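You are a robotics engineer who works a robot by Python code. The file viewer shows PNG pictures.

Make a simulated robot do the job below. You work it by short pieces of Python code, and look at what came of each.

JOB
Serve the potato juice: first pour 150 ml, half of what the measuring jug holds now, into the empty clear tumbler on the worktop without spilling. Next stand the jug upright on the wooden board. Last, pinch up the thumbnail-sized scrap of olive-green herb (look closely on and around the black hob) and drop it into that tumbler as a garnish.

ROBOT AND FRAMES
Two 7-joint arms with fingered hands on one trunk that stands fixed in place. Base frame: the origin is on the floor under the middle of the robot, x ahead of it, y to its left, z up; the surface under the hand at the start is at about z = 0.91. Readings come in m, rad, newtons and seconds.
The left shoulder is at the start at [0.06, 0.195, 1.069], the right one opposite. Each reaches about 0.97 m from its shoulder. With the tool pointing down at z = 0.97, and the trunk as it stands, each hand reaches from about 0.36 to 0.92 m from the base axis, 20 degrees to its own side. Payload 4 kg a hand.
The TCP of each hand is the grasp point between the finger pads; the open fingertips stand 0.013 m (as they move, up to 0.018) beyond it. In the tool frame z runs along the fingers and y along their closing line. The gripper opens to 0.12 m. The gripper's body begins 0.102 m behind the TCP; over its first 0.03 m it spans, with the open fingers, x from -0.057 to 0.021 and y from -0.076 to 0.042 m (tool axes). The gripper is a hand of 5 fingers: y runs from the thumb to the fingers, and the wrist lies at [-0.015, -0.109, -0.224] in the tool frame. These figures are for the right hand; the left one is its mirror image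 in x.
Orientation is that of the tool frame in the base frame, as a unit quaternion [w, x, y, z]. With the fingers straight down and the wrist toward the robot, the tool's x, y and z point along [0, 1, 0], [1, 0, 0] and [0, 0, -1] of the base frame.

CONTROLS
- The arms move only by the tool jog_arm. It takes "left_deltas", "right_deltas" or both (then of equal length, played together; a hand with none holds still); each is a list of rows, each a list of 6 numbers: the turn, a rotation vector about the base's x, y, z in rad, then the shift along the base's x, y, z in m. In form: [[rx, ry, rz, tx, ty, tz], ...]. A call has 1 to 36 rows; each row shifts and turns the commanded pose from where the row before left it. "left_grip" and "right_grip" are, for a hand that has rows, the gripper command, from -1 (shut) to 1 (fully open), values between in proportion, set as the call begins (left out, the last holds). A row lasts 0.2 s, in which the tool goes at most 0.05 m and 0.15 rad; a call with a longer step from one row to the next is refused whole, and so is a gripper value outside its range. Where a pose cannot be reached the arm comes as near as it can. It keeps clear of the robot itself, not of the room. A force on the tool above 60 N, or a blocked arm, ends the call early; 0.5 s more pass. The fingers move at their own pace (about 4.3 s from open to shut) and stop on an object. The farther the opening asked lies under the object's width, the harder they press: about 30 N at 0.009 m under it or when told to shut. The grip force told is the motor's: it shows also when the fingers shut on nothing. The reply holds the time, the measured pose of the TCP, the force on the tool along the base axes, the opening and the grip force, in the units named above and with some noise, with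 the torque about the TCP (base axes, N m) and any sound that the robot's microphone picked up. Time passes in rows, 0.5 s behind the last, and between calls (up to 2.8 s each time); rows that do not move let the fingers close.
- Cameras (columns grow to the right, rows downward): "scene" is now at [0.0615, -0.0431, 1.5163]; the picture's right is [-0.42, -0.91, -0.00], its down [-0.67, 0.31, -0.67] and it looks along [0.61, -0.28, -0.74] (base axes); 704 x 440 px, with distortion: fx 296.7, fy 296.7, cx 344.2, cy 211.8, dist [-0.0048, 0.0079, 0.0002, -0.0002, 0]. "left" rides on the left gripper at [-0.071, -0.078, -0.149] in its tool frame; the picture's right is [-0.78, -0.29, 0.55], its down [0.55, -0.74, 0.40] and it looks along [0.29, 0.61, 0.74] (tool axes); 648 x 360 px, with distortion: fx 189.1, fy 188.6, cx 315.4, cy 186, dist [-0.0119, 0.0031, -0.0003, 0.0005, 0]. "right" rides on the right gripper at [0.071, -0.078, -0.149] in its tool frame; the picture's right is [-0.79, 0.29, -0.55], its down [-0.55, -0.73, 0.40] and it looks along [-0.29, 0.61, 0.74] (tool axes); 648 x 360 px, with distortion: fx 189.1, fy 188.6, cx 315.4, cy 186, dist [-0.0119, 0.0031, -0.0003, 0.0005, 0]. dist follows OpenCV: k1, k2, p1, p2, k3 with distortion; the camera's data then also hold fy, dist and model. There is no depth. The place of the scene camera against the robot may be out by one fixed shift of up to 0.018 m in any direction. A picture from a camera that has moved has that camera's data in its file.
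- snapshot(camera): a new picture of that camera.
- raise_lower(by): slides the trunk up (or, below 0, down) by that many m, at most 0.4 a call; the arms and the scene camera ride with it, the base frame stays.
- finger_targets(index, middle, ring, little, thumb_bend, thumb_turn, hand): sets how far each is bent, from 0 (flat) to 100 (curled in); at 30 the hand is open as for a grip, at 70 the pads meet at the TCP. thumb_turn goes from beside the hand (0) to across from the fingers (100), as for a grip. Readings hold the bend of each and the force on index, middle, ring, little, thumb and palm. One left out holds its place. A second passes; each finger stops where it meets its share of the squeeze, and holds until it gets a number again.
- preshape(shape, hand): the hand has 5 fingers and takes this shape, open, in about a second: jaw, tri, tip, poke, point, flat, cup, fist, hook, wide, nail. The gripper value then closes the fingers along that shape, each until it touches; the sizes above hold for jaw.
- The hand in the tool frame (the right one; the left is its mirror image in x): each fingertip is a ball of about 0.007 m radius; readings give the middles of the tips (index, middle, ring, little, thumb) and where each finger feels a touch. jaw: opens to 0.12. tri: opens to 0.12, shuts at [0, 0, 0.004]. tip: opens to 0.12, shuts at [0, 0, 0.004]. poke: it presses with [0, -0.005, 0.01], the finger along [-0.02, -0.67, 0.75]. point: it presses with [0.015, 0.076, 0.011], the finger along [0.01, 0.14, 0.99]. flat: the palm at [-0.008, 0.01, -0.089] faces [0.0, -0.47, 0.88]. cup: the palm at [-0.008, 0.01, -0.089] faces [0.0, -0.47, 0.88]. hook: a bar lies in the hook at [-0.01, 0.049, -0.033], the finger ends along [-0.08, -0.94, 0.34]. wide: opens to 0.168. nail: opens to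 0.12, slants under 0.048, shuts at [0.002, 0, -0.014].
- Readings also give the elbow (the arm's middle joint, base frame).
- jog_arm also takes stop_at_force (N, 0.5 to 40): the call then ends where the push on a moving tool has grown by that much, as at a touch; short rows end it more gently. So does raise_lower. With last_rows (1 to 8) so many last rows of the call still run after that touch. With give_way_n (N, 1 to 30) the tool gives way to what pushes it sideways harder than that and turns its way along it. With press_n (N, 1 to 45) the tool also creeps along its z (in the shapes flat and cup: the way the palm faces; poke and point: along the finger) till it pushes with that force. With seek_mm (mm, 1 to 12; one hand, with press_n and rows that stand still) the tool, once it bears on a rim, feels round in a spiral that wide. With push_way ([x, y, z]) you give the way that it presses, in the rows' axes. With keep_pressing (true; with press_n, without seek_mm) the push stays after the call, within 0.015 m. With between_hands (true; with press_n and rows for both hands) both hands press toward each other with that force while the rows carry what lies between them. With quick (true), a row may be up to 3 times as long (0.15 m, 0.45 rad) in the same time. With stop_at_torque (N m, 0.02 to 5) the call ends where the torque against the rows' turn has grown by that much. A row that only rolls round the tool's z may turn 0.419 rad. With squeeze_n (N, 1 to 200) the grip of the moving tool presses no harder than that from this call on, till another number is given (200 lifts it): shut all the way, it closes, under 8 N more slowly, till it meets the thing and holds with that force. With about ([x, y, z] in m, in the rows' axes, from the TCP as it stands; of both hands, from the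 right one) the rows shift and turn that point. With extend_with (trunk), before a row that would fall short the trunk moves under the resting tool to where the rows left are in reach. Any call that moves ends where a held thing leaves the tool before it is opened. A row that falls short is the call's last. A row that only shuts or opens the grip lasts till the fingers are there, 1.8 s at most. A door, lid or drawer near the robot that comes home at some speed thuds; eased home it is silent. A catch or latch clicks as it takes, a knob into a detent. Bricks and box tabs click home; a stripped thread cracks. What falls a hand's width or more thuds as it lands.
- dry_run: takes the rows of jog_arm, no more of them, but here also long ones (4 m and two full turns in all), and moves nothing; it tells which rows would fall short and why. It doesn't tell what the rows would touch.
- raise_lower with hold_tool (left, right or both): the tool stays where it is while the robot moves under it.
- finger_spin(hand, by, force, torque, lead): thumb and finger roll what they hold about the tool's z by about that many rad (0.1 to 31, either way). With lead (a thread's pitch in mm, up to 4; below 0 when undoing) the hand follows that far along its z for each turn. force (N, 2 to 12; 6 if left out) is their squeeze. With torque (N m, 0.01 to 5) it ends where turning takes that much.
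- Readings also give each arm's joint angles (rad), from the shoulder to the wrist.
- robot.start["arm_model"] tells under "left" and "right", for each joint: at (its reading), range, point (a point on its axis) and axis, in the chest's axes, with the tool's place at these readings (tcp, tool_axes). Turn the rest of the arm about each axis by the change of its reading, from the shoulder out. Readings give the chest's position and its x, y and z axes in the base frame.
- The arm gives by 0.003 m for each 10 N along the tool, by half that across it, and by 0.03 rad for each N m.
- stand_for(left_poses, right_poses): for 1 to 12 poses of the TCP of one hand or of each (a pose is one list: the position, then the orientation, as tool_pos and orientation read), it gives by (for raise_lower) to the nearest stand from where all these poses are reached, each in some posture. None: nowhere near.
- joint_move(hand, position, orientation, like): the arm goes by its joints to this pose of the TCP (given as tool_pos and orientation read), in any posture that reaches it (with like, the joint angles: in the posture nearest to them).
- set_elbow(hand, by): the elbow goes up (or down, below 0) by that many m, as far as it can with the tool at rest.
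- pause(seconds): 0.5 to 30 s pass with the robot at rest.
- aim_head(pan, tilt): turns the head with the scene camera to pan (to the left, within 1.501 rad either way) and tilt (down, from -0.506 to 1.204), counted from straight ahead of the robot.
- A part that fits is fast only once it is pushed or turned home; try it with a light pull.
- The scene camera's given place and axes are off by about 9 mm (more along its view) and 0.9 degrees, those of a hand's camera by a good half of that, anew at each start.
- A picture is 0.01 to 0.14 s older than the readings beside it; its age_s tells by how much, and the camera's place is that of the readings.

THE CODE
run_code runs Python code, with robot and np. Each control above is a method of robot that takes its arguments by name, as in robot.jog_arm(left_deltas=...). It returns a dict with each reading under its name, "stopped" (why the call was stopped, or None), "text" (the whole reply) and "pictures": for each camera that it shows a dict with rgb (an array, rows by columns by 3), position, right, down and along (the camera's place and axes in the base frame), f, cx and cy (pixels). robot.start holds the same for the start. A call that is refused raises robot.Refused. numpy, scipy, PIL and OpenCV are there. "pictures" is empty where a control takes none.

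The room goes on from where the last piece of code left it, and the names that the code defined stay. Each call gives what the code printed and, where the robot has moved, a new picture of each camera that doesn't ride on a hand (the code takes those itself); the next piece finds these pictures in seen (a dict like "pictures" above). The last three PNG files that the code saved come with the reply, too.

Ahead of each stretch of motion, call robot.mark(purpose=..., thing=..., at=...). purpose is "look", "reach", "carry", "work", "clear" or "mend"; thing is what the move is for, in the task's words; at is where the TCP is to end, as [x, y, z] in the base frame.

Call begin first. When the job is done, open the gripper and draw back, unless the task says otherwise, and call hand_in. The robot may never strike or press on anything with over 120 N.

Request:
begin()

```text
The code runs in /workdir/runs/start0.
time_s: 0.0
left_tool_pos: [0.4863, 0.0517, 1.3074]
left_orientation: [0.0, 0.707, 0.708, 0.001]
left_force: [-0.5, 0.3, 0.2]
left_wrist_torque: [-0.01, -0.01, 0.0]
left_width: 0.1196
left_grip_force: 0.0
left_shape: jaw
left_bend: [30.0, 30.0, 30.0, 30.0, 30.0, 97.0]
left_finger forces: [0.0, 0.0, 0.0, 0.0, 0.1, 0.0]
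left_fingertips: [[-0.0058, 0.0668, 0.0052], [0.0106, 0.0671, 0.0057], [0.028, 0.0675, -0.0004], [0.0436, 0.0687, -0.0173], [-0.0004, -0.0668, 0.002]]
left_joint angles: [-0.824, 0.059, 0.014, 1.621, -0.717, 1.286, 0.866]
left_elbow: [0.0985, 0.2702, 1.4109]
right_tool_pos: [0.4132, -0.4153, 1.2947]
right_orientation: [0.0, 0.707, 0.707, 0.0]
right_force: [-0.1, -0.1, -0.1]
right_wrist_torque: [0.0, 0.01, 0.02]
right_width: 0.1198
right_grip_force: 0.0
right_shape: jaw
right_bend: [30.0, 30.0, 30.0, 30.0, 30.0, 97.0]
right_finger forces: [0.0, 0.1, 0.0, 0.0, 0.0, 0.1]
right_fingertips: [[0.0053, 0.0668, 0.0052], [-0.0113, 0.0676, 0.0049], [-0.028, 0.068, 0.0002], [-0.0432, 0.0689, -0.0178], [-0.0001, -0.0667, 0.0026]]
right_joint angles: [0.283, -0.318, 0.171, 1.576, -0.173, 1.192, -0.213]
right_elbow: [-0.0127, -0.2893, 1.4051]
trunk travel left (down, up): [-0.491, 0.099]
chest position: [0.0019, -0.0014, 1.0683]
chest axes: [[1.0, 0.0004, -0.0008], [-0.0004, 1.0, 0.0006], [0.0008, -0.0006, 1.0]]
head pan, tilt: [-0.436, 0.834]
at 0 s; pictures: scene
```

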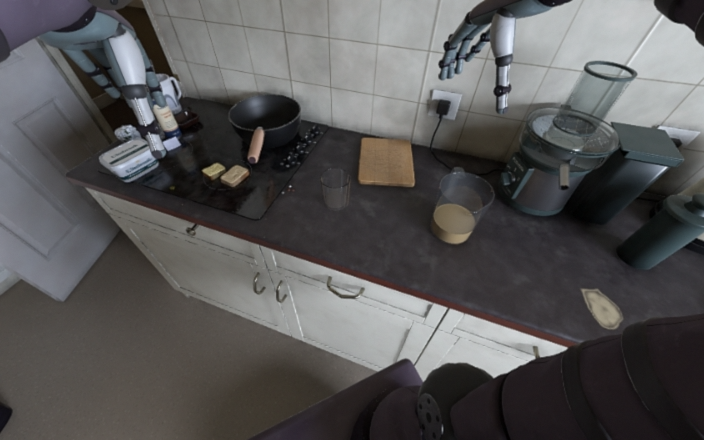

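```python
import cv2, json
from PIL import Image
print(robot.start.keys())
print(robot.start['arm_model'])
P=robot.start['pictures']['scene']
print({k:v for k,v in P.items() if k!='rgb'})
def save(img,name,scale=1,crop=None):
    if crop is not None:
        x0,y0,x1,y1=crop; img=img[y0:y1,x0:x1]
    img=cv2.resize(np.ascontiguousarray(img),None,fx=scale,fy=scale,interpolation=cv2.INTER_CUBIC)
    Image.fromarray(img).save(name)
save(P['rgb'],'s0.png',2.5)
L=robot.snapshot(camera='left'); R=robot.snapshot(camera='right')
print(L.keys())
save(L['pictures']['left']['rgb'],'l0.png',2)
save(R['pictures']['right']['rgb'],'r0.png',2)
```

```text
dict_keys(['stopped', 'text', 'time_s', 'left_tool_pos', 'left_orientation', 'left_force', 'left_wrist_torque', 'left_width', 'left_grip_force', 'left_shape', 'left_bend', 'left_finger forces', 'left_fingertips', 'left_joint angles', 'left_elbow', 'right_tool_pos', 'right_orientation', 'right_force', 'right_wrist_torque', 'right_width', 'right_grip_force', 'right_shape', 'right_bend', 'right_finger forces', 'right_fingertips', 'right_joint angles', 'right_elbow', 'trunk travel left (down, up)', 'chest position', 'chest axes', 'head pan, tilt', 'pictures', 'arm_model'])
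{'left': {'at': [-0.82414, 0.05847, 0.01309, 1.62211, -0.7175, 1.28666, 0.86638], 'range': [[-2.25147, 2.25147], [-1.46608, 2.05949], [-2.56563, 2.56563], [0.03491, 2.56563], [-2.86234, 2.86234], [-2.00713, 2.00713], [-3.00197, 3.00197]], 'point': [[0.0593, 0.1382, -0.1559], [0.0592, 0.1953, 0.0002], [0.0633, 0.2273, 0.1009], [0.0981, 0.2749, 0.3433], [0.1762, 0.2021, 0.3966], [0.3756, 0.0683, 0.4627], [0.4178, 0.0683, 0.4069]], 'axis': [[-0.0007, 0.3435, 0.9392], [0.7342, 0.6379, -0.2327], [-0.039, -0.3025, -0.9524], [0.743, 0.6285, -0.2301], [-0.6653, 0.7311, -0.1512], [0.608, 0.6481, 0.4587], [-0.6025, 0.0002, 0.7982]], 'slides': [False, False, False, False, False, False, False], 'tcp': [0.4844, 0.0532, 0.2391], 'tool_axes': [[-0.0004, 1.0, -0.0006], [1.0, 0.0004, 0.0008], [0.0008, -0.0006, -1.0]]}, 'right': {'at': [0.28292, -0.318, 0.17139, 1.57586, -0.17226, 1.19206, -0.21293], 'range': [[-2.25147, 2.25147], [-1.46608, 2.05949], [-2.56563, 2.56563], [0.03491, 2.56563], [-2.86234, 2.86234], [-2.00713, 2.00713], [-3.00197, 3.00197]], 'point': [[0.0593, -0.1371, -0.1557], [0.0592, -0.194, 0.0004], [0.0274, -0.2197, 0.0979], [-0.0112, -0.2871, 0.335], [0.0849, -0.3185, 0.3983], [0.3019, -0.429, 0.4507], [0.3441, -0.429, 0.3948]], 'axis': [[0.0007, 0.3423, -0.9396], [0.279, 0.9022, 0.3289], [-0.3009, -0.2431, 0.9222], [0.1195, 0.9497, 0.2894], [0.9477, -0.196, 0.2521], [0.1684, 0.9775, 0.1269], [0.6024, -0.0002, -0.7982]], 'slides': [False, False, False, False, False, False, False], 'tcp': [0.4107, -0.4141, 0.2271], 'tool_axes': [[-0.0003, 1.0, -0.0005], [1.0, 0.0003, 0.0008], [0.0008, -0.0005, -1.0]]}}
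{'position': array([ 0.0615, -0.0431,  1.5163]), 'right': array([-4.228e-01, -9.062e-01, -2.000e-04]), 'down': array([-0.6722,  0.3138, -0.6706]), 'along': array([ 0.6078, -0.2834, -0.7418]), 'f': 296.7, 'cx': 344.2, 'cy': 211.8, 'fy': 296.7, 'dist': array([-0.0048,  0.0079,  0.0002, -0.0002,  0.    ]), 'model': 'radial', 'age_s': 0.108}
dict_keys(['stopped', 'text', 'taken', 'pictures'])
at 0 s; pictures: s0.png, l0.png, r0.png
```

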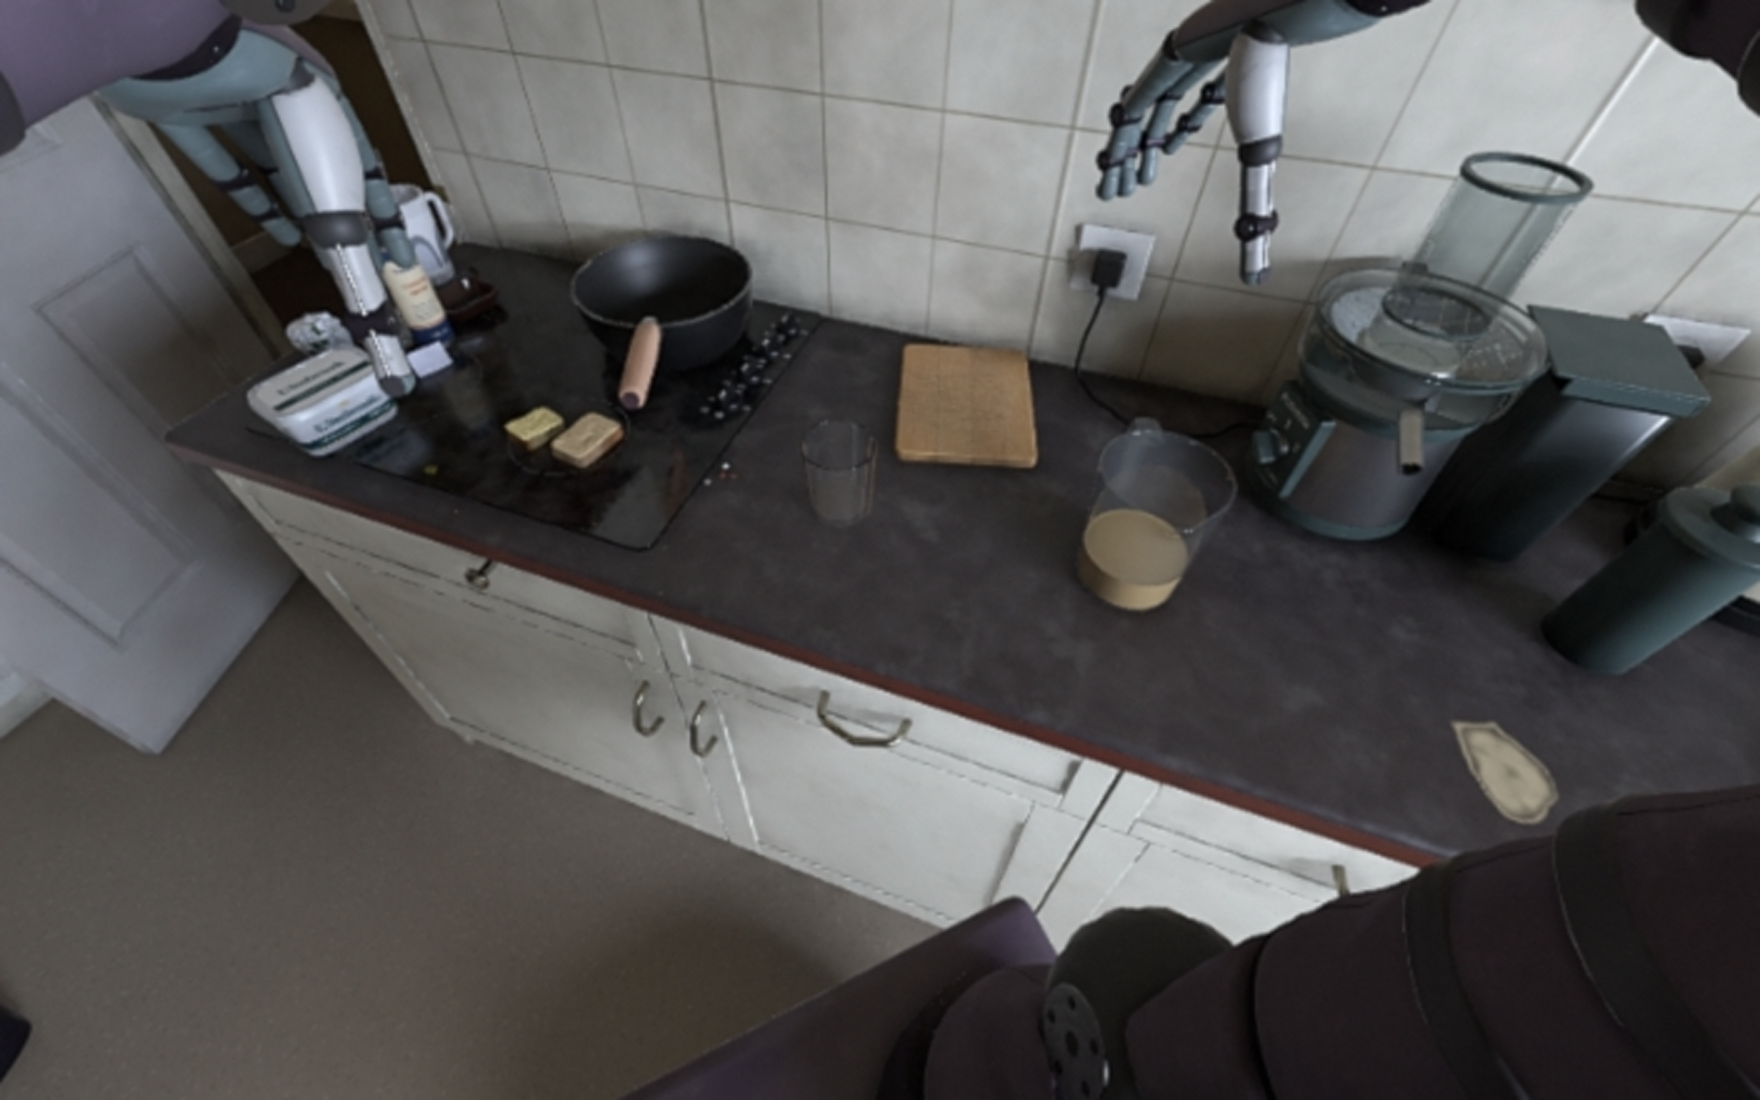

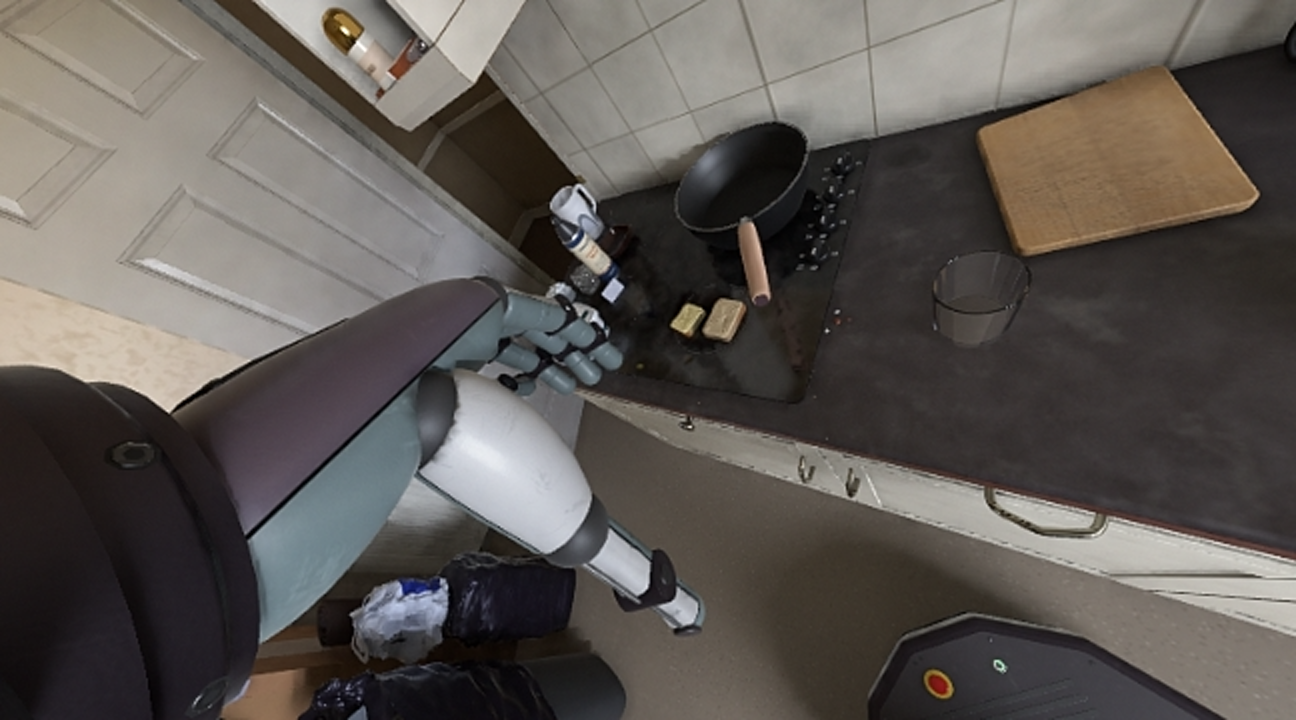

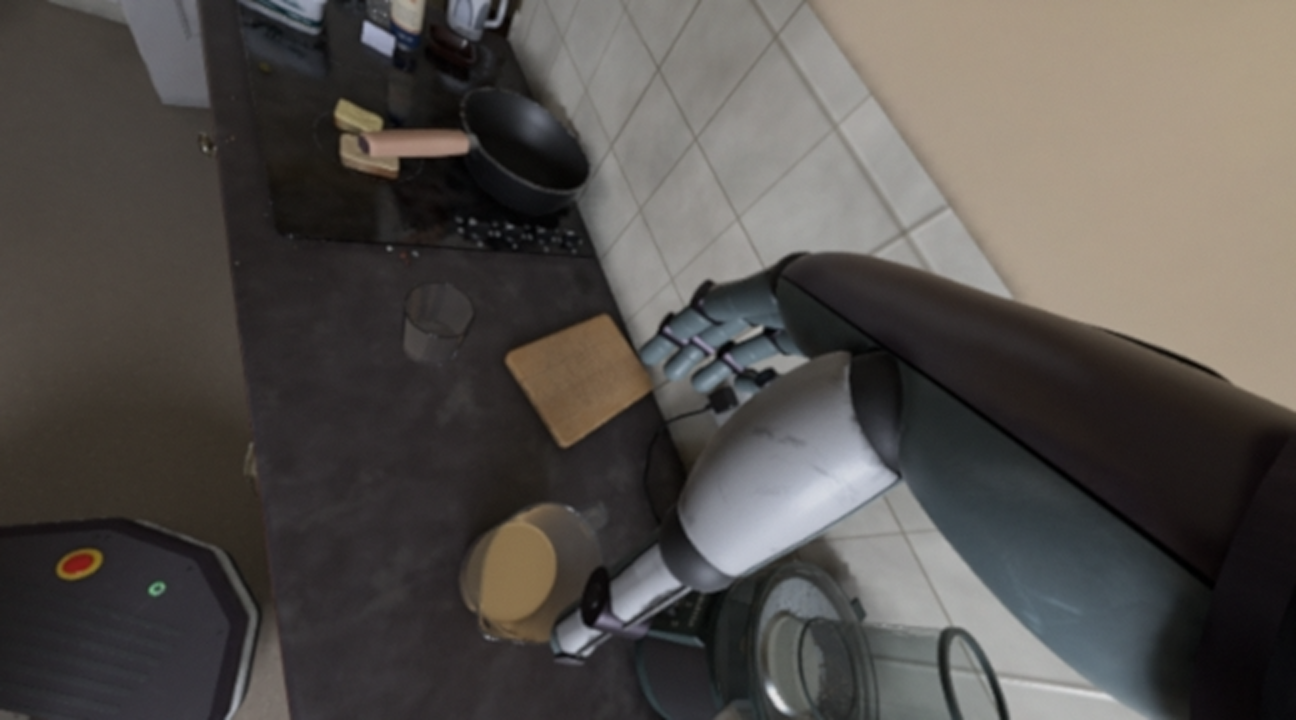

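```python
PL=L['pictures']['left']; PR=R['pictures']['right']
for Q in (PL,PR): print({k:v for k,v in Q.items() if k!='rgb'})
def ray(C,u,v):
    K=np.array([[C['f'],0,C['cx']],[0,C.get('fy',C['f']),C['cy']],[0,0,1.]])
    n=cv2.undistortPoints(np.array([[[u,v]]],float),K,np.array(C['dist'],float))[0,0]
    d=n[0]*np.array(C['right'])+n[1]*np.array(C['down'])+np.array(C['along'])
    return np.array(C['position']),d/np.linalg.norm(d)
def onz(C,u,v,z):
    o,d=ray(C,u,v); return o+d*(z-o[2])/d[2]
def proj(C,pts):
    pts=np.atleast_2d(pts)-np.array(C['position'])
    X=np.stack([pts@np.array(C['right']),pts@np.array(C['down']),pts@np.array(C['along'])],1)
    K=np.array([[C['f'],0,C['cx']],[0,C.get('fy',C['f']),C['cy']],[0,0,1.]])
    return cv2.projectPoints(X,np.zeros(3),np.zeros(3),K,np.array(C['dist'],float))[0][:,0]
def tri(*obs):
    A=np.zeros((3,3));b=np.zeros(3);rs=[ray(*o) for o in obs]
    for o,d in rs:
        M=np.eye(3)-np.outer(d,d);A+=M;b+=M@o
    p=np.linalg.solve(A,b)
    return p,[np.linalg.norm(np.cross(p-o,d)) for o,d in rs]
def avg(cam,n=8):
    ps=[robot.snapshot(camera=cam)['pictures'][cam] for i in range(n)]
    Q=dict(ps[-1]); Q['rgb']=np.mean([p['rgb'].astype(float) for p in ps],0).round().astype(np.uint8)
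    for k in ('position','right','down','along'): Q[k]=np.mean([p[k] for p in ps],0)
    return Q
def gam(img,g=0.6): return (255*(img/255.)**g).astype(np.uint8)
S0=avg('scene');R0=avg('right');L0=avg('left')
save(gam(S0['rgb']),'a.png',9,(415,150,515,255))
save(gam(R0['rgb']),'b.png',9,(215,235,325,340))
save(gam(S0['rgb']),'c.png',7,(150,135,370,235))
```

```text
{'position': array([ 0.4085, -0.019 ,  1.4563]), 'right': array([-0.2908, -0.785 , -0.5469]), 'down': array([-0.7352,  0.5493, -0.3973]), 'along': array([ 0.6123,  0.2866, -0.7368]), 'f': 189.1, 'cx': 315.4, 'cy': 186.0, 'fy': 188.6, 'dist': array([-0.0119,  0.0031, -0.0003,  0.0005,  0.    ]), 'model': 'radial', 'age_s': 0.099}
{'position': array([ 0.3339, -0.3445,  1.4438]), 'right': array([ 0.2923, -0.7846,  0.5468]), 'down': array([-0.7349, -0.5501, -0.3966]), 'along': array([ 0.6119, -0.2858, -0.7374]), 'f': 189.1, 'cx': 315.4, 'cy': 186.0, 'fy': 188.6, 'dist': array([-0.0119,  0.0031, -0.0003,  0.0005,  0.    ]), 'model': 'radial', 'age_s': 0.125}
at 0 s; pictures: a.png, b.png, c.png
```

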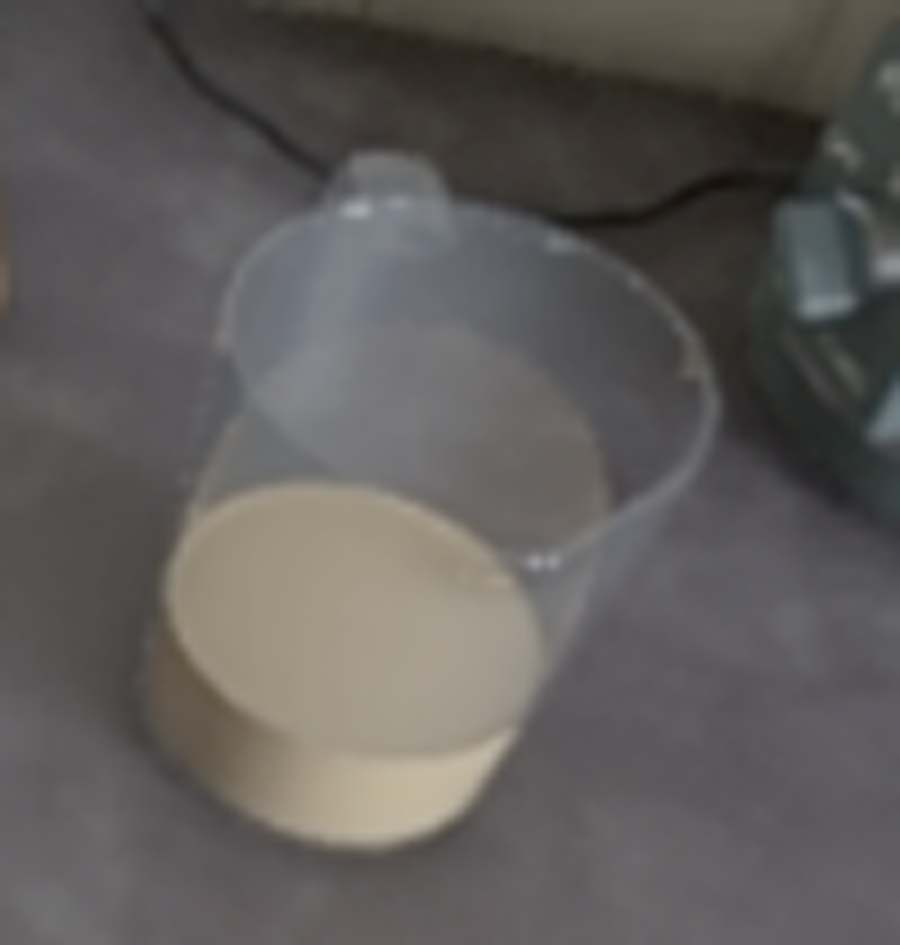

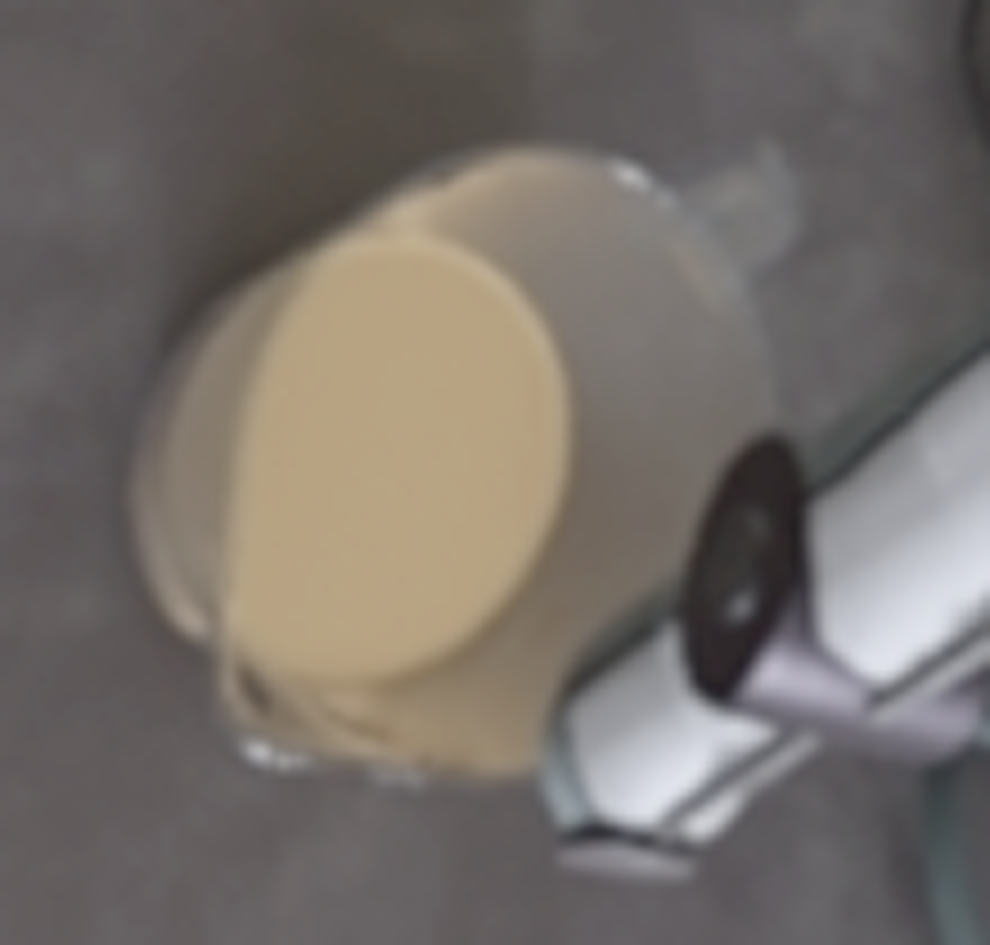

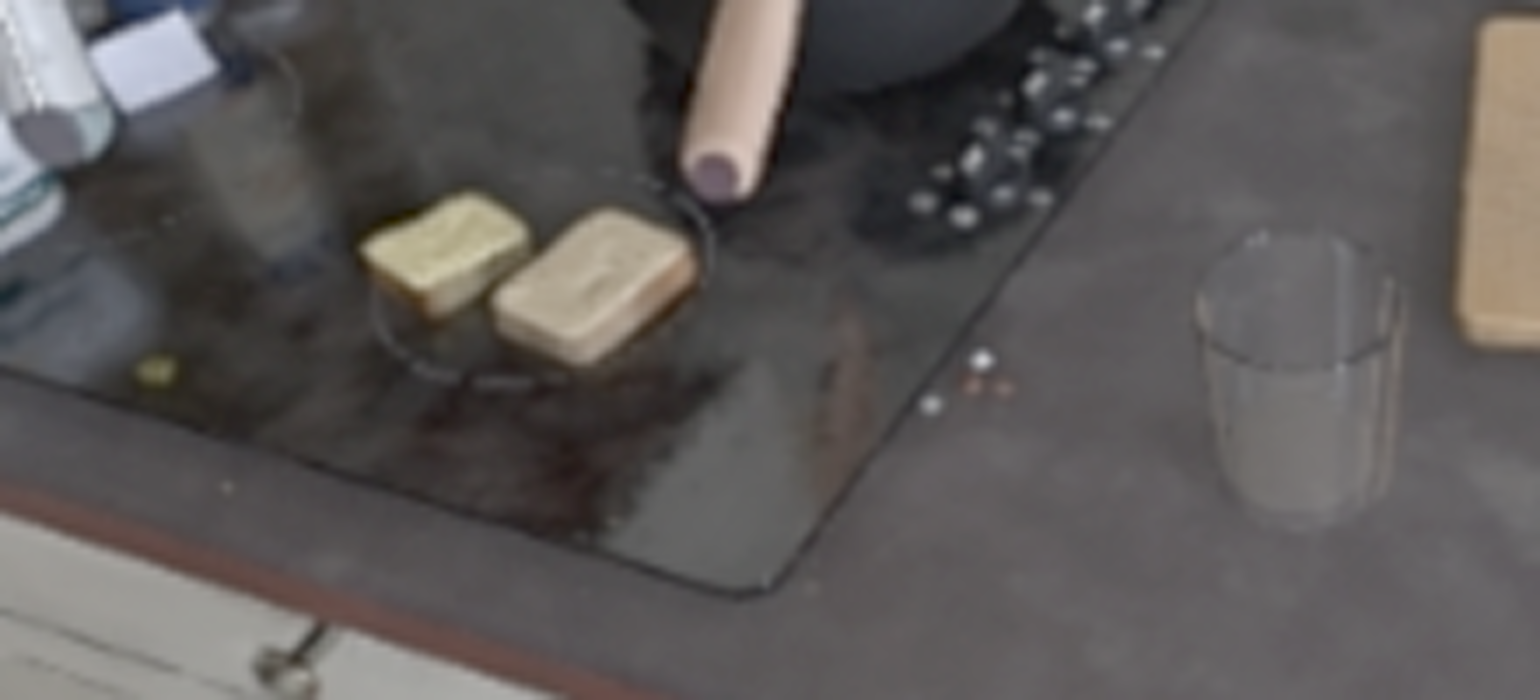

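```python
save(gam(S0['rgb']),'a.png',9,(270,125,430,225))
save(gam(R0['rgb']),'b.png',9,(180,110,340,230))
save(gam(L0['rgb']),'c.png',6,(390,25,640,215))
```

```text
at 0 s; pictures: a.png, b.png, c.png
```

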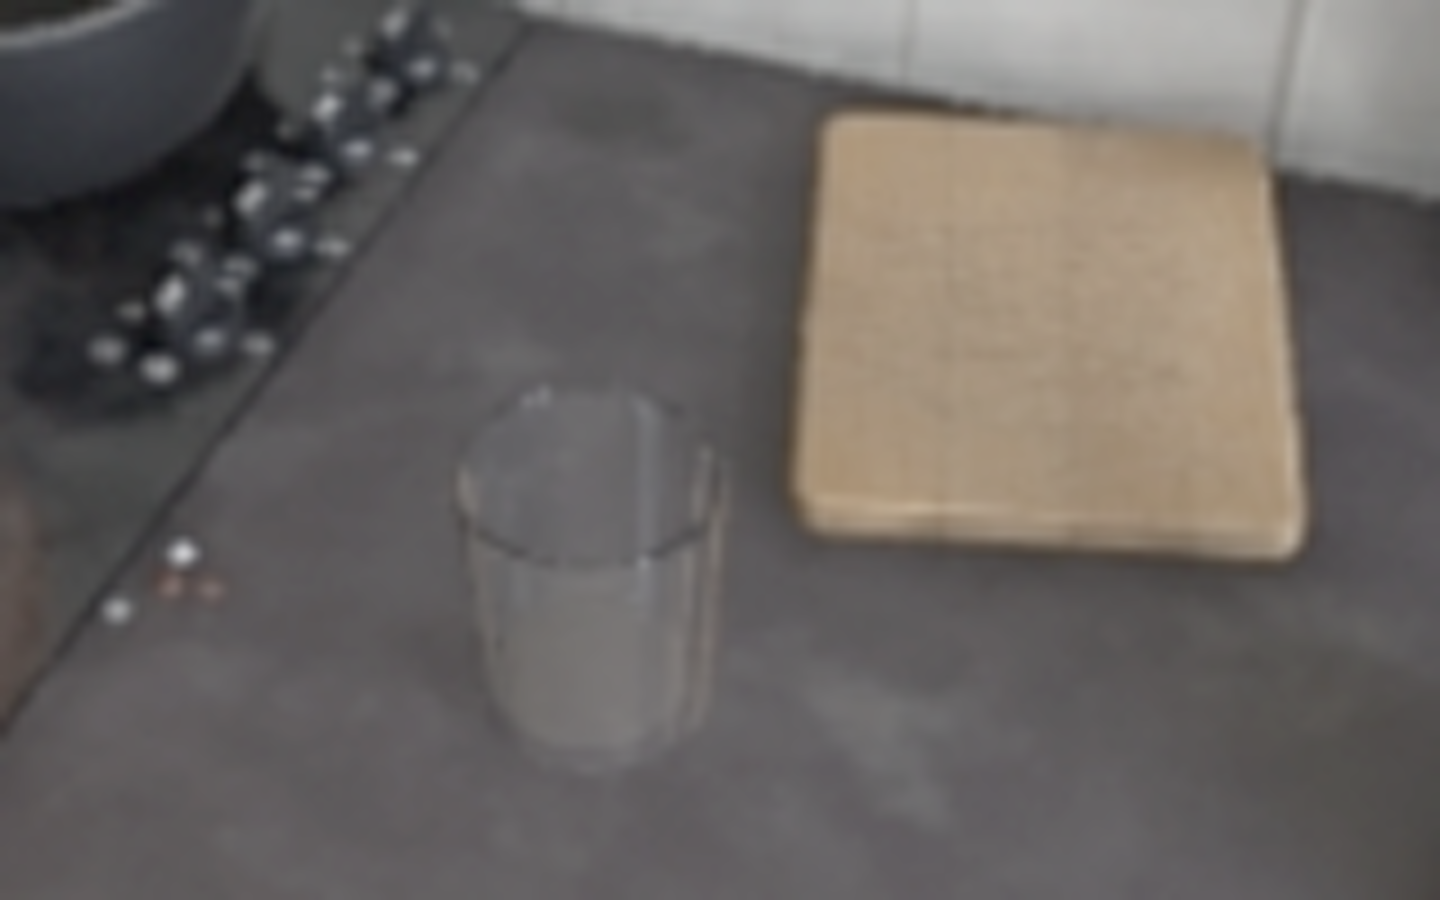

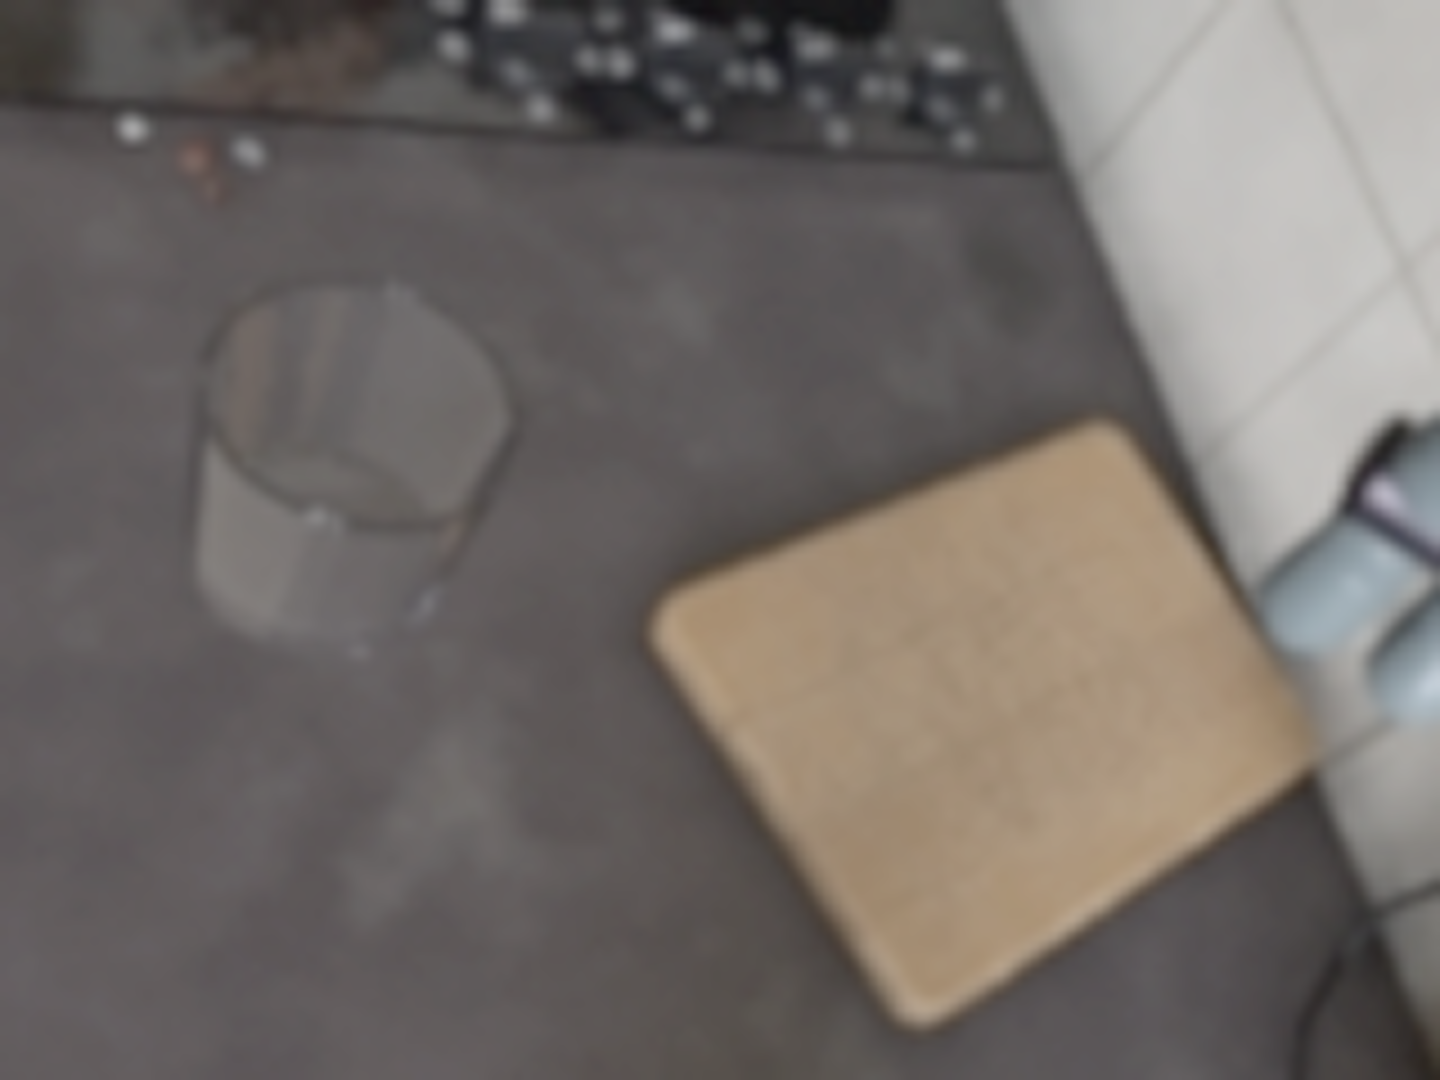

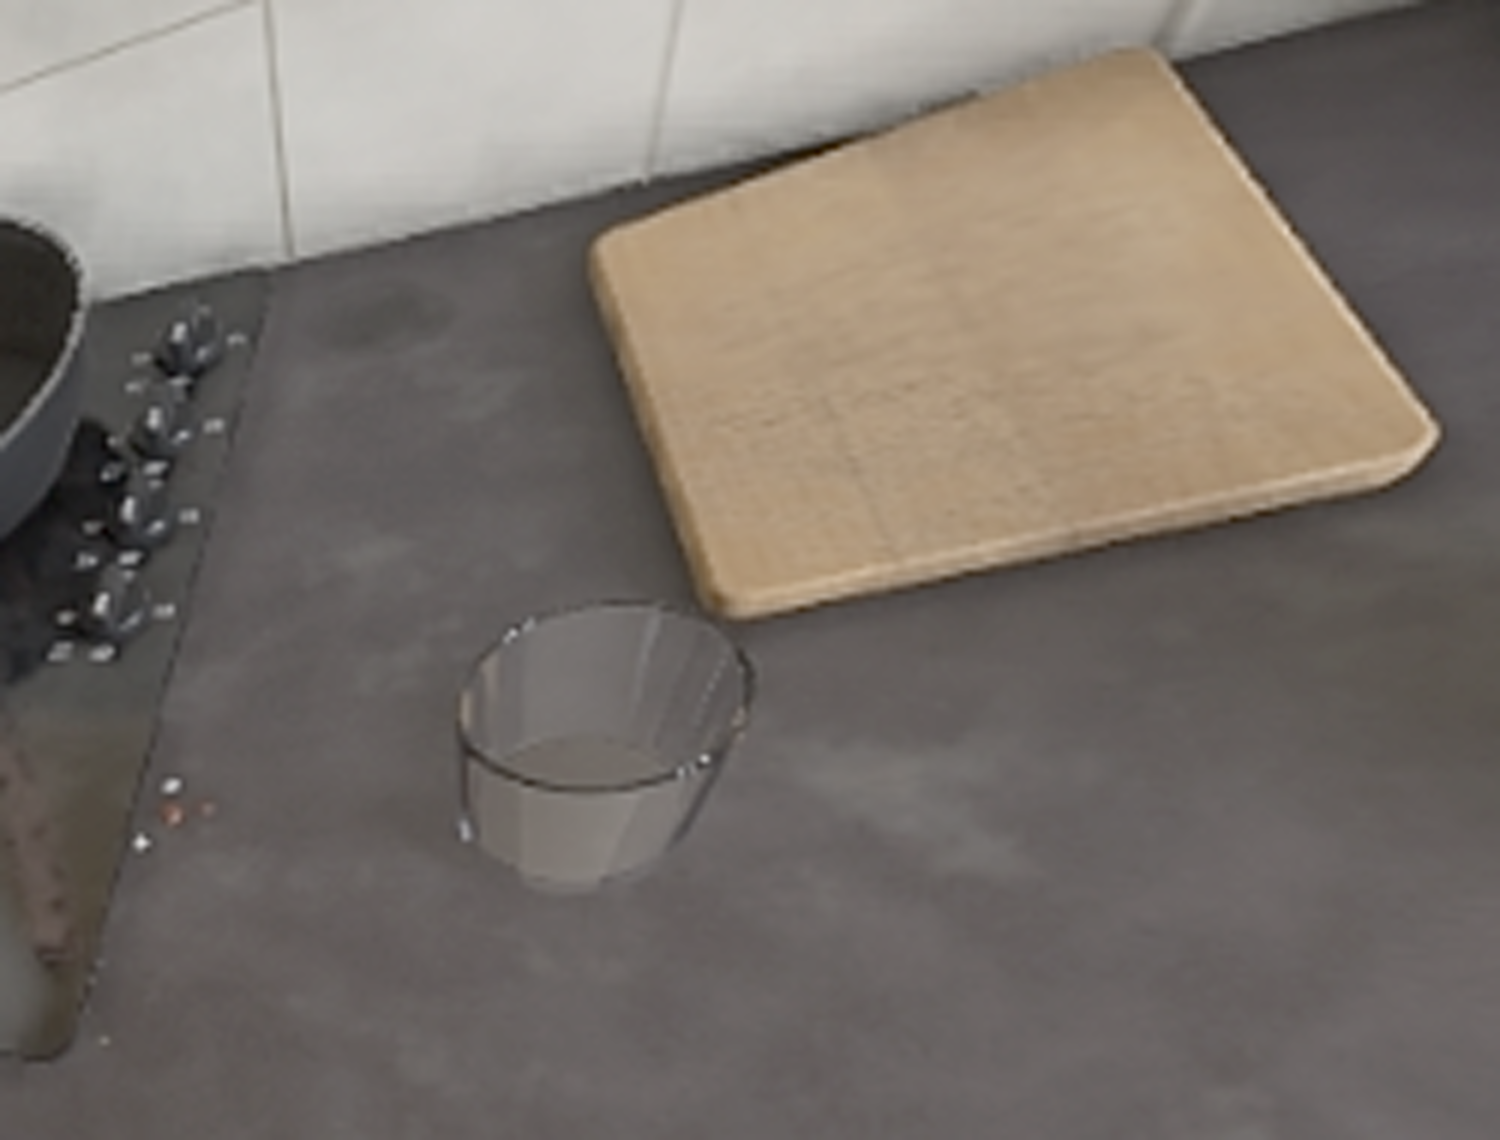

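```python
np.set_printoptions(precision=4,suppress=True,linewidth=150)
def px(o,s): return lambda u,v:(o[0]+(u+.5)/s-.5,o[1]+(v+.5)/s-.5)
a=px((270,125),9);b=px((180,110),9);c=px((390,25),6)
F={'w1':(a(181,552),b(247,151),c(171,785)),'w2':(a(117,609),b(131,127),c(141,843)),'r':(a(171,584),b(196,157),c(173,814)),
'k1':(a(259,346),b(541,107),c(164,610)),'k2':(a(333,246),b(698,118),c(189,515)),'k3':(a(402,156),b(838,131),c(214,425)),'k4':(a(464,70),b(963,138),c(237,340)),
'bFL':(a(803,490),b(668,612),c(725,592)),'bFR':(a(1297,520),b(925,1018),c(1435,435)),'bBL':(a(828,118),b(1108,422),c(598,238)),'bBR':(a(1258,140),b(1320,745),c(1148,48))}
for k,(s,r,l) in F.items():
    p,e=tri((S0,*s),(R0,*r),(L0,*l)); p2,e2=tri((R0,*r),(L0,*l))
    print(k,p,np.array(e),'RL',p2,np.round(e2[0],4),'| z=.91',onz(S0,*s,.91)[:2],onz(R0,*r,.91)[:2],onz(L0,*l,.91)[:2])
save(gam(S0['rgb']),'a.png',12,(130,150,260,215))
save(gam(R0['rgb']),'b.png',12,(100,10,210,100))
save(gam(L0['rgb']),'c.png',12,(290,135,400,220))
```

```text
w1 [ 0.7196 -0.1557  0.9181] [0.0149 0.005  0.0114] RL [ 0.7282 -0.1477  0.9095] 0.0032 | z=.91 [ 0.722  -0.1711] [ 0.724  -0.1479] [ 0.7315 -0.1486]
w2 [ 0.7007 -0.1282  0.9195] [0.0149 0.0047 0.0118] RL [ 0.7097 -0.1195  0.9093] 0.003 | z=.91 [ 0.7048 -0.1438] [ 0.7056 -0.1198] [ 0.7127 -0.1202]
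r [ 0.7051 -0.1475  0.9191] [0.0151 0.0049 0.0116] RL [ 0.7138 -0.1391  0.9097] 0.003 | z=.91 [ 0.7086 -0.1633] [ 0.7101 -0.1393] [ 0.717 -0.14 ]
k1 [ 0.8077 -0.2117  0.9224] [0.0168 0.0057 0.0119] RL [ 0.8179 -0.2039  0.9151] 0.0023 | z=.91 [ 0.8141 -0.2303] [ 0.8194 -0.2025] [ 0.8246 -0.2065]
k2 [ 0.8514 -0.255   0.9224] [0.0173 0.0061 0.0118] RL [ 0.8622 -0.2476  0.9152] 0.0018 | z=.91 [ 0.8587 -0.2749] [ 0.8649 -0.2465] [ 0.869  -0.2506]
k3 [ 0.8955 -0.2988  0.921 ] [0.0175 0.0064 0.0117] RL [ 0.9066 -0.292   0.9142] 0.0015 | z=.91 [ 0.9018 -0.3192] [ 0.9089 -0.2914] [ 0.9125 -0.2949]
k4 [ 0.9383 -0.3415  0.922 ] [0.0178 0.0067 0.0114] RL [ 0.9496 -0.335   0.9155] 0.0006 | z=.91 [ 0.9469 -0.3634] [ 0.9551 -0.3348] [ 0.9559 -0.3385]
bFL [ 0.6574 -0.3538  0.9183] [0.0143 0.0066 0.0097] RL [ 0.6628 -0.3481  0.9128] 0.0035 | z=.91 [ 0.6621 -0.3724] [ 0.6604 -0.3475] [ 0.6678 -0.3516]
bFR [ 0.5799 -0.5016  0.9116] [0.0127 0.0075 0.0076] RL [ 0.5825 -0.4953  0.911 ] 0.0038 | z=.91 [ 0.5783 -0.5162] [ 0.5788 -0.4943] [ 0.5867 -0.4984]
bBL [ 0.85   -0.4599  0.9205] [0.0164 0.0084 0.0084] RL [ 0.8539 -0.4524  0.9212] 0.0006 | z=.91 [ 0.8546 -0.4812] [ 0.8642 -0.4545] [ 0.864  -0.4619]
bBR [ 0.7758 -0.6115  0.911 ] [0.0158 0.01   0.0061] RL [ 0.7756 -0.6001  0.9163] 0.0008 | z=.91 [ 0.77   -0.6271] [ 0.782  -0.6036] [ 0.779  -0.6061]
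at 0 s; pictures: a.png, b.png, c.png
```

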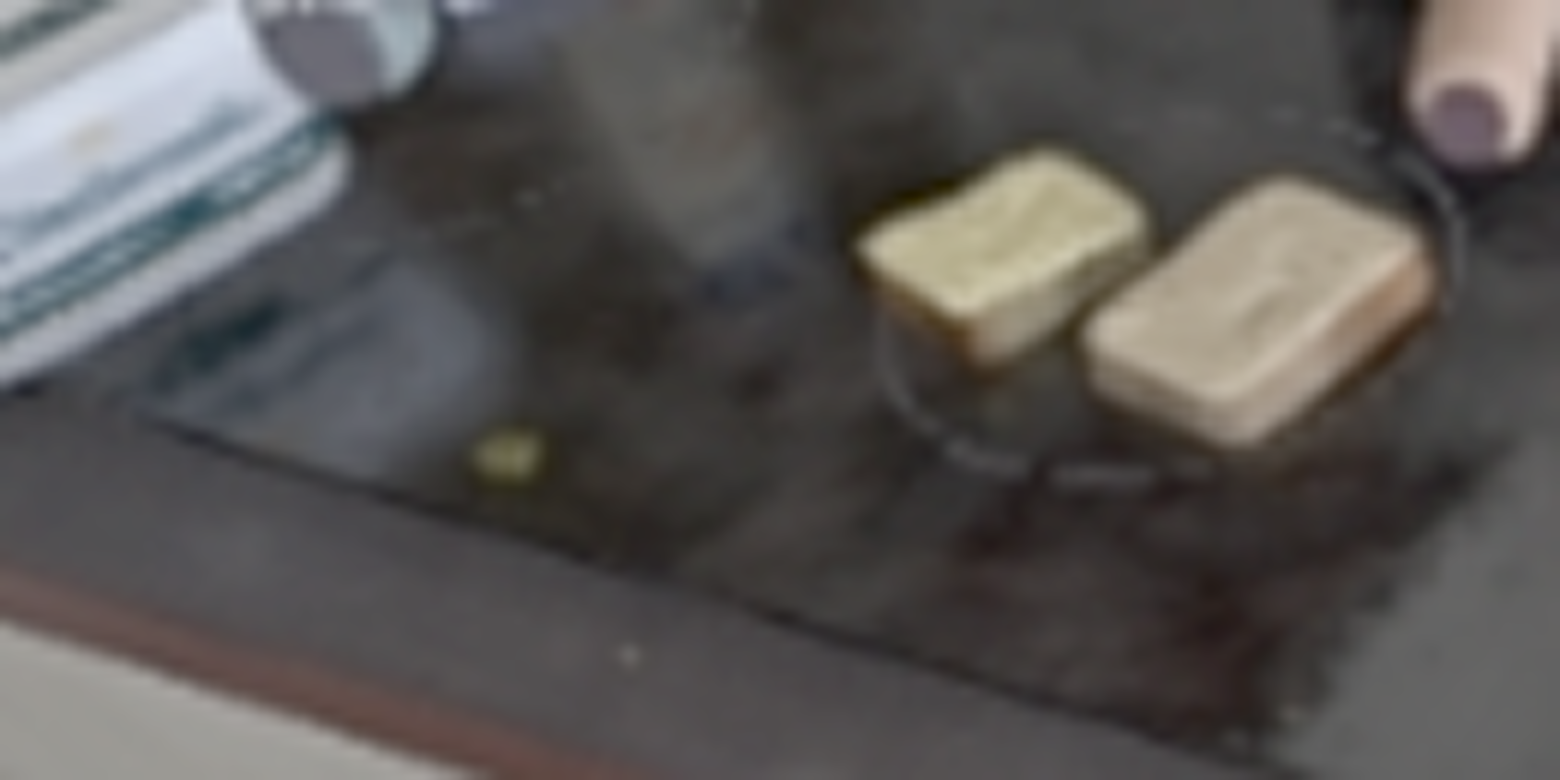

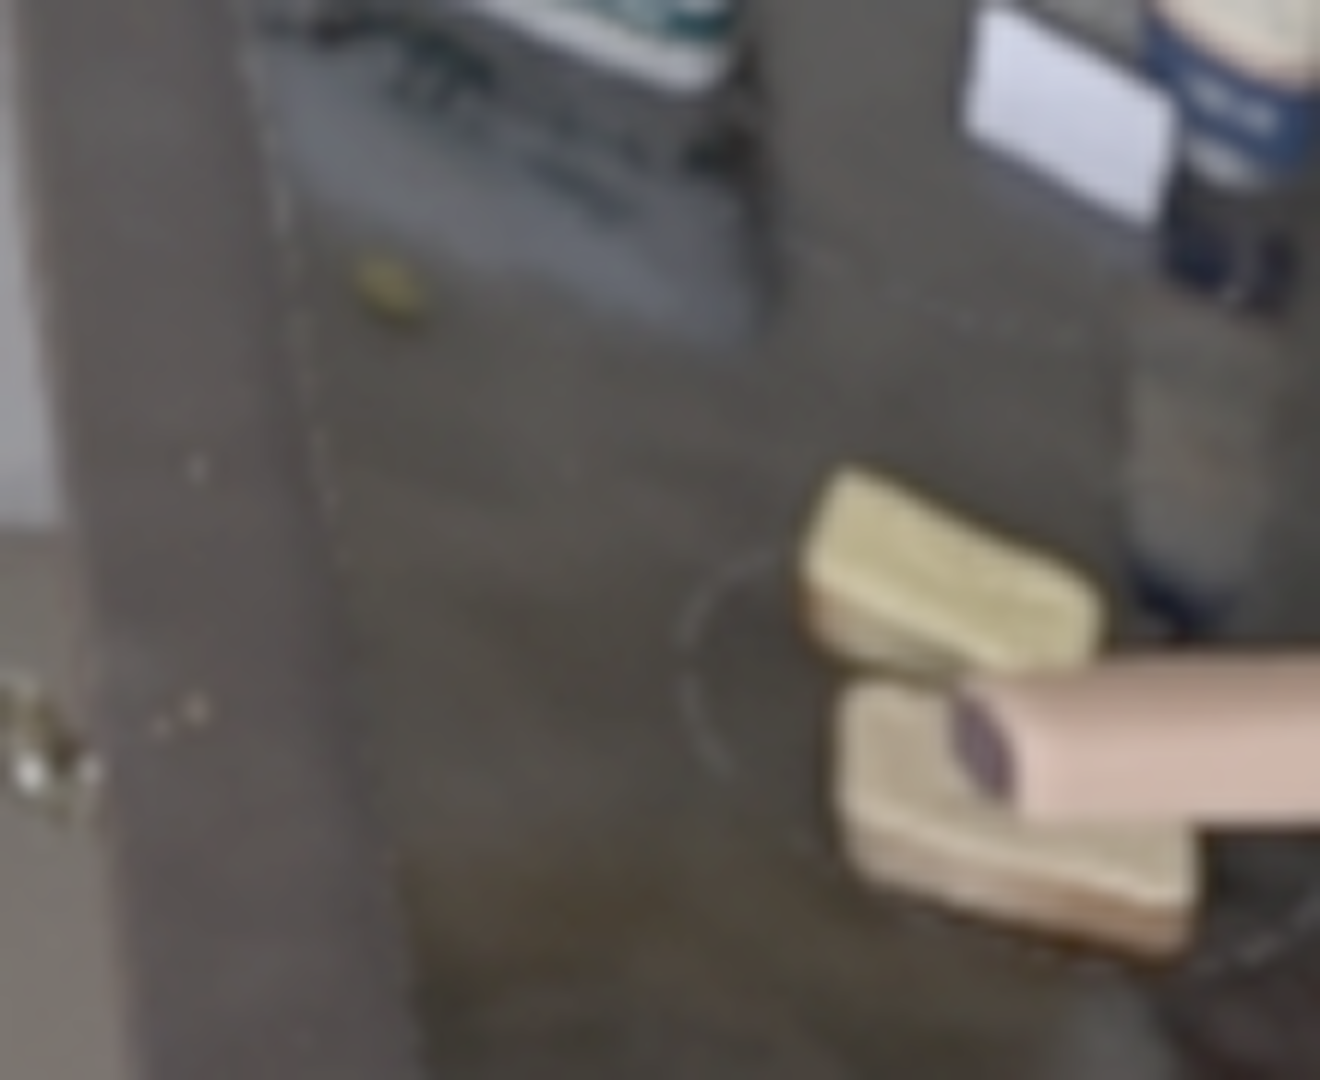

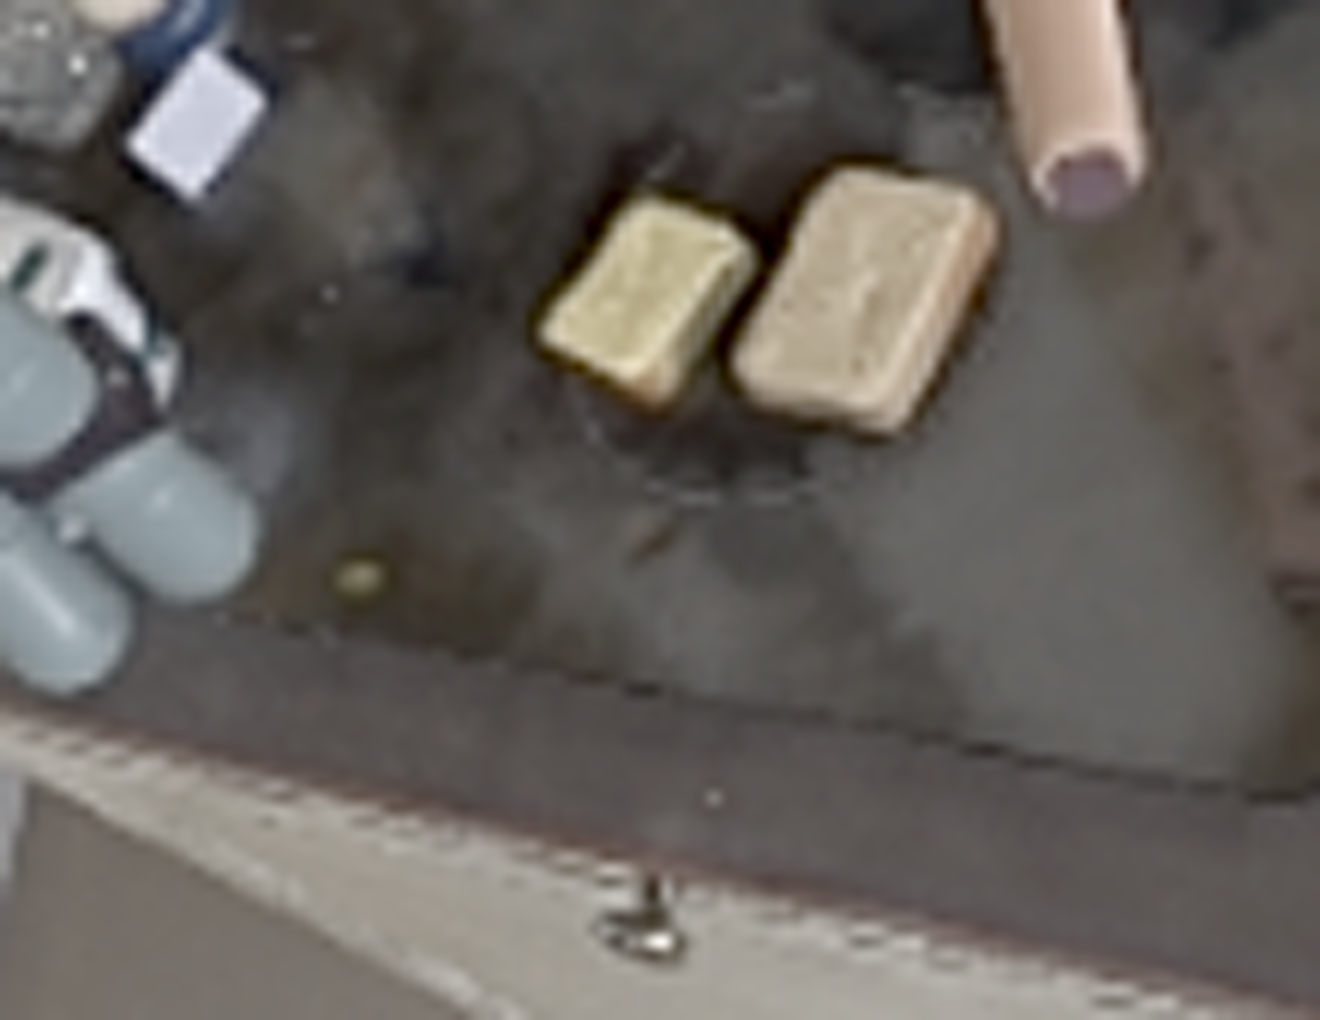

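```python
from scipy.spatial.transform import Rotation as Rot
from scipy.optimize import least_squares
def q2R(q): return Rot.from_quat([q[1],q[2],q[3],q[0]]).as_matrix()
def R2q(R): q=Rot.from_matrix(R).as_quat(); return [q[3],q[0],q[1],q[2]]
def pose(r,h): return np.array(r[h+'_tool_pos']),q2R(r[h+'_orientation'])
def tips(r,h):
    p,R=pose(r,h); return p+np.array(r[h+'_fingertips'])@R.T
def over(C,crop,s,name,pts=(),balls=(),lines=(),g=0.7):
    x0,y0,x1,y1=crop
    img=cv2.resize(np.ascontiguousarray(gam(C['rgb'],g)[y0:y1,x0:x1]),None,fx=s,fy=s,interpolation=cv2.INTER_CUBIC)
    def T(p): 
        uv=proj(C,p); return ((uv-[x0,y0]+.5)*s-.5)
    for p in pts:
        u=T(p)[0]; cv2.circle(img,(int(u[0]),int(u[1])),3,(255,0,0),-1)
    for p in balls:
        d=p-C['position'];d/=np.linalg.norm(d);e1=np.cross(d,[0.1,0.2,1]);e1/=np.linalg.norm(e1);e2=np.cross(d,e1)
        t=np.linspace(0,2*np.pi,30)[:,None]
        cv2.polylines(img,[T(p+.007*(np.cos(t)*e1+np.sin(t)*e2)).round().astype(np.int32)],True,(255,0,0),1)
    for l in lines:
        cv2.polylines(img,[T(np.array(l)).round().astype(np.int32)],False,(0,255,0),1)
    if name: Image.fromarray(img).save(name)
    return img
st=robot.start
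i1=over(S0,(425,30,535,130),7,None,balls=tips(st,'right'));i2=over(S0,(85,70,195,170),7,None,balls=tips(st,'left'))
Image.fromarray(np.hstack([i2,i1])).save('a.png')
over(R0,(260,140,420,350),5,'b.png',balls=tips(st,'right'))
over(L0,(230,140,380,330),5,'c.png',balls=tips(st,'left'));
```

```text
at 0 s; pictures: a.png, b.png, c.png
```

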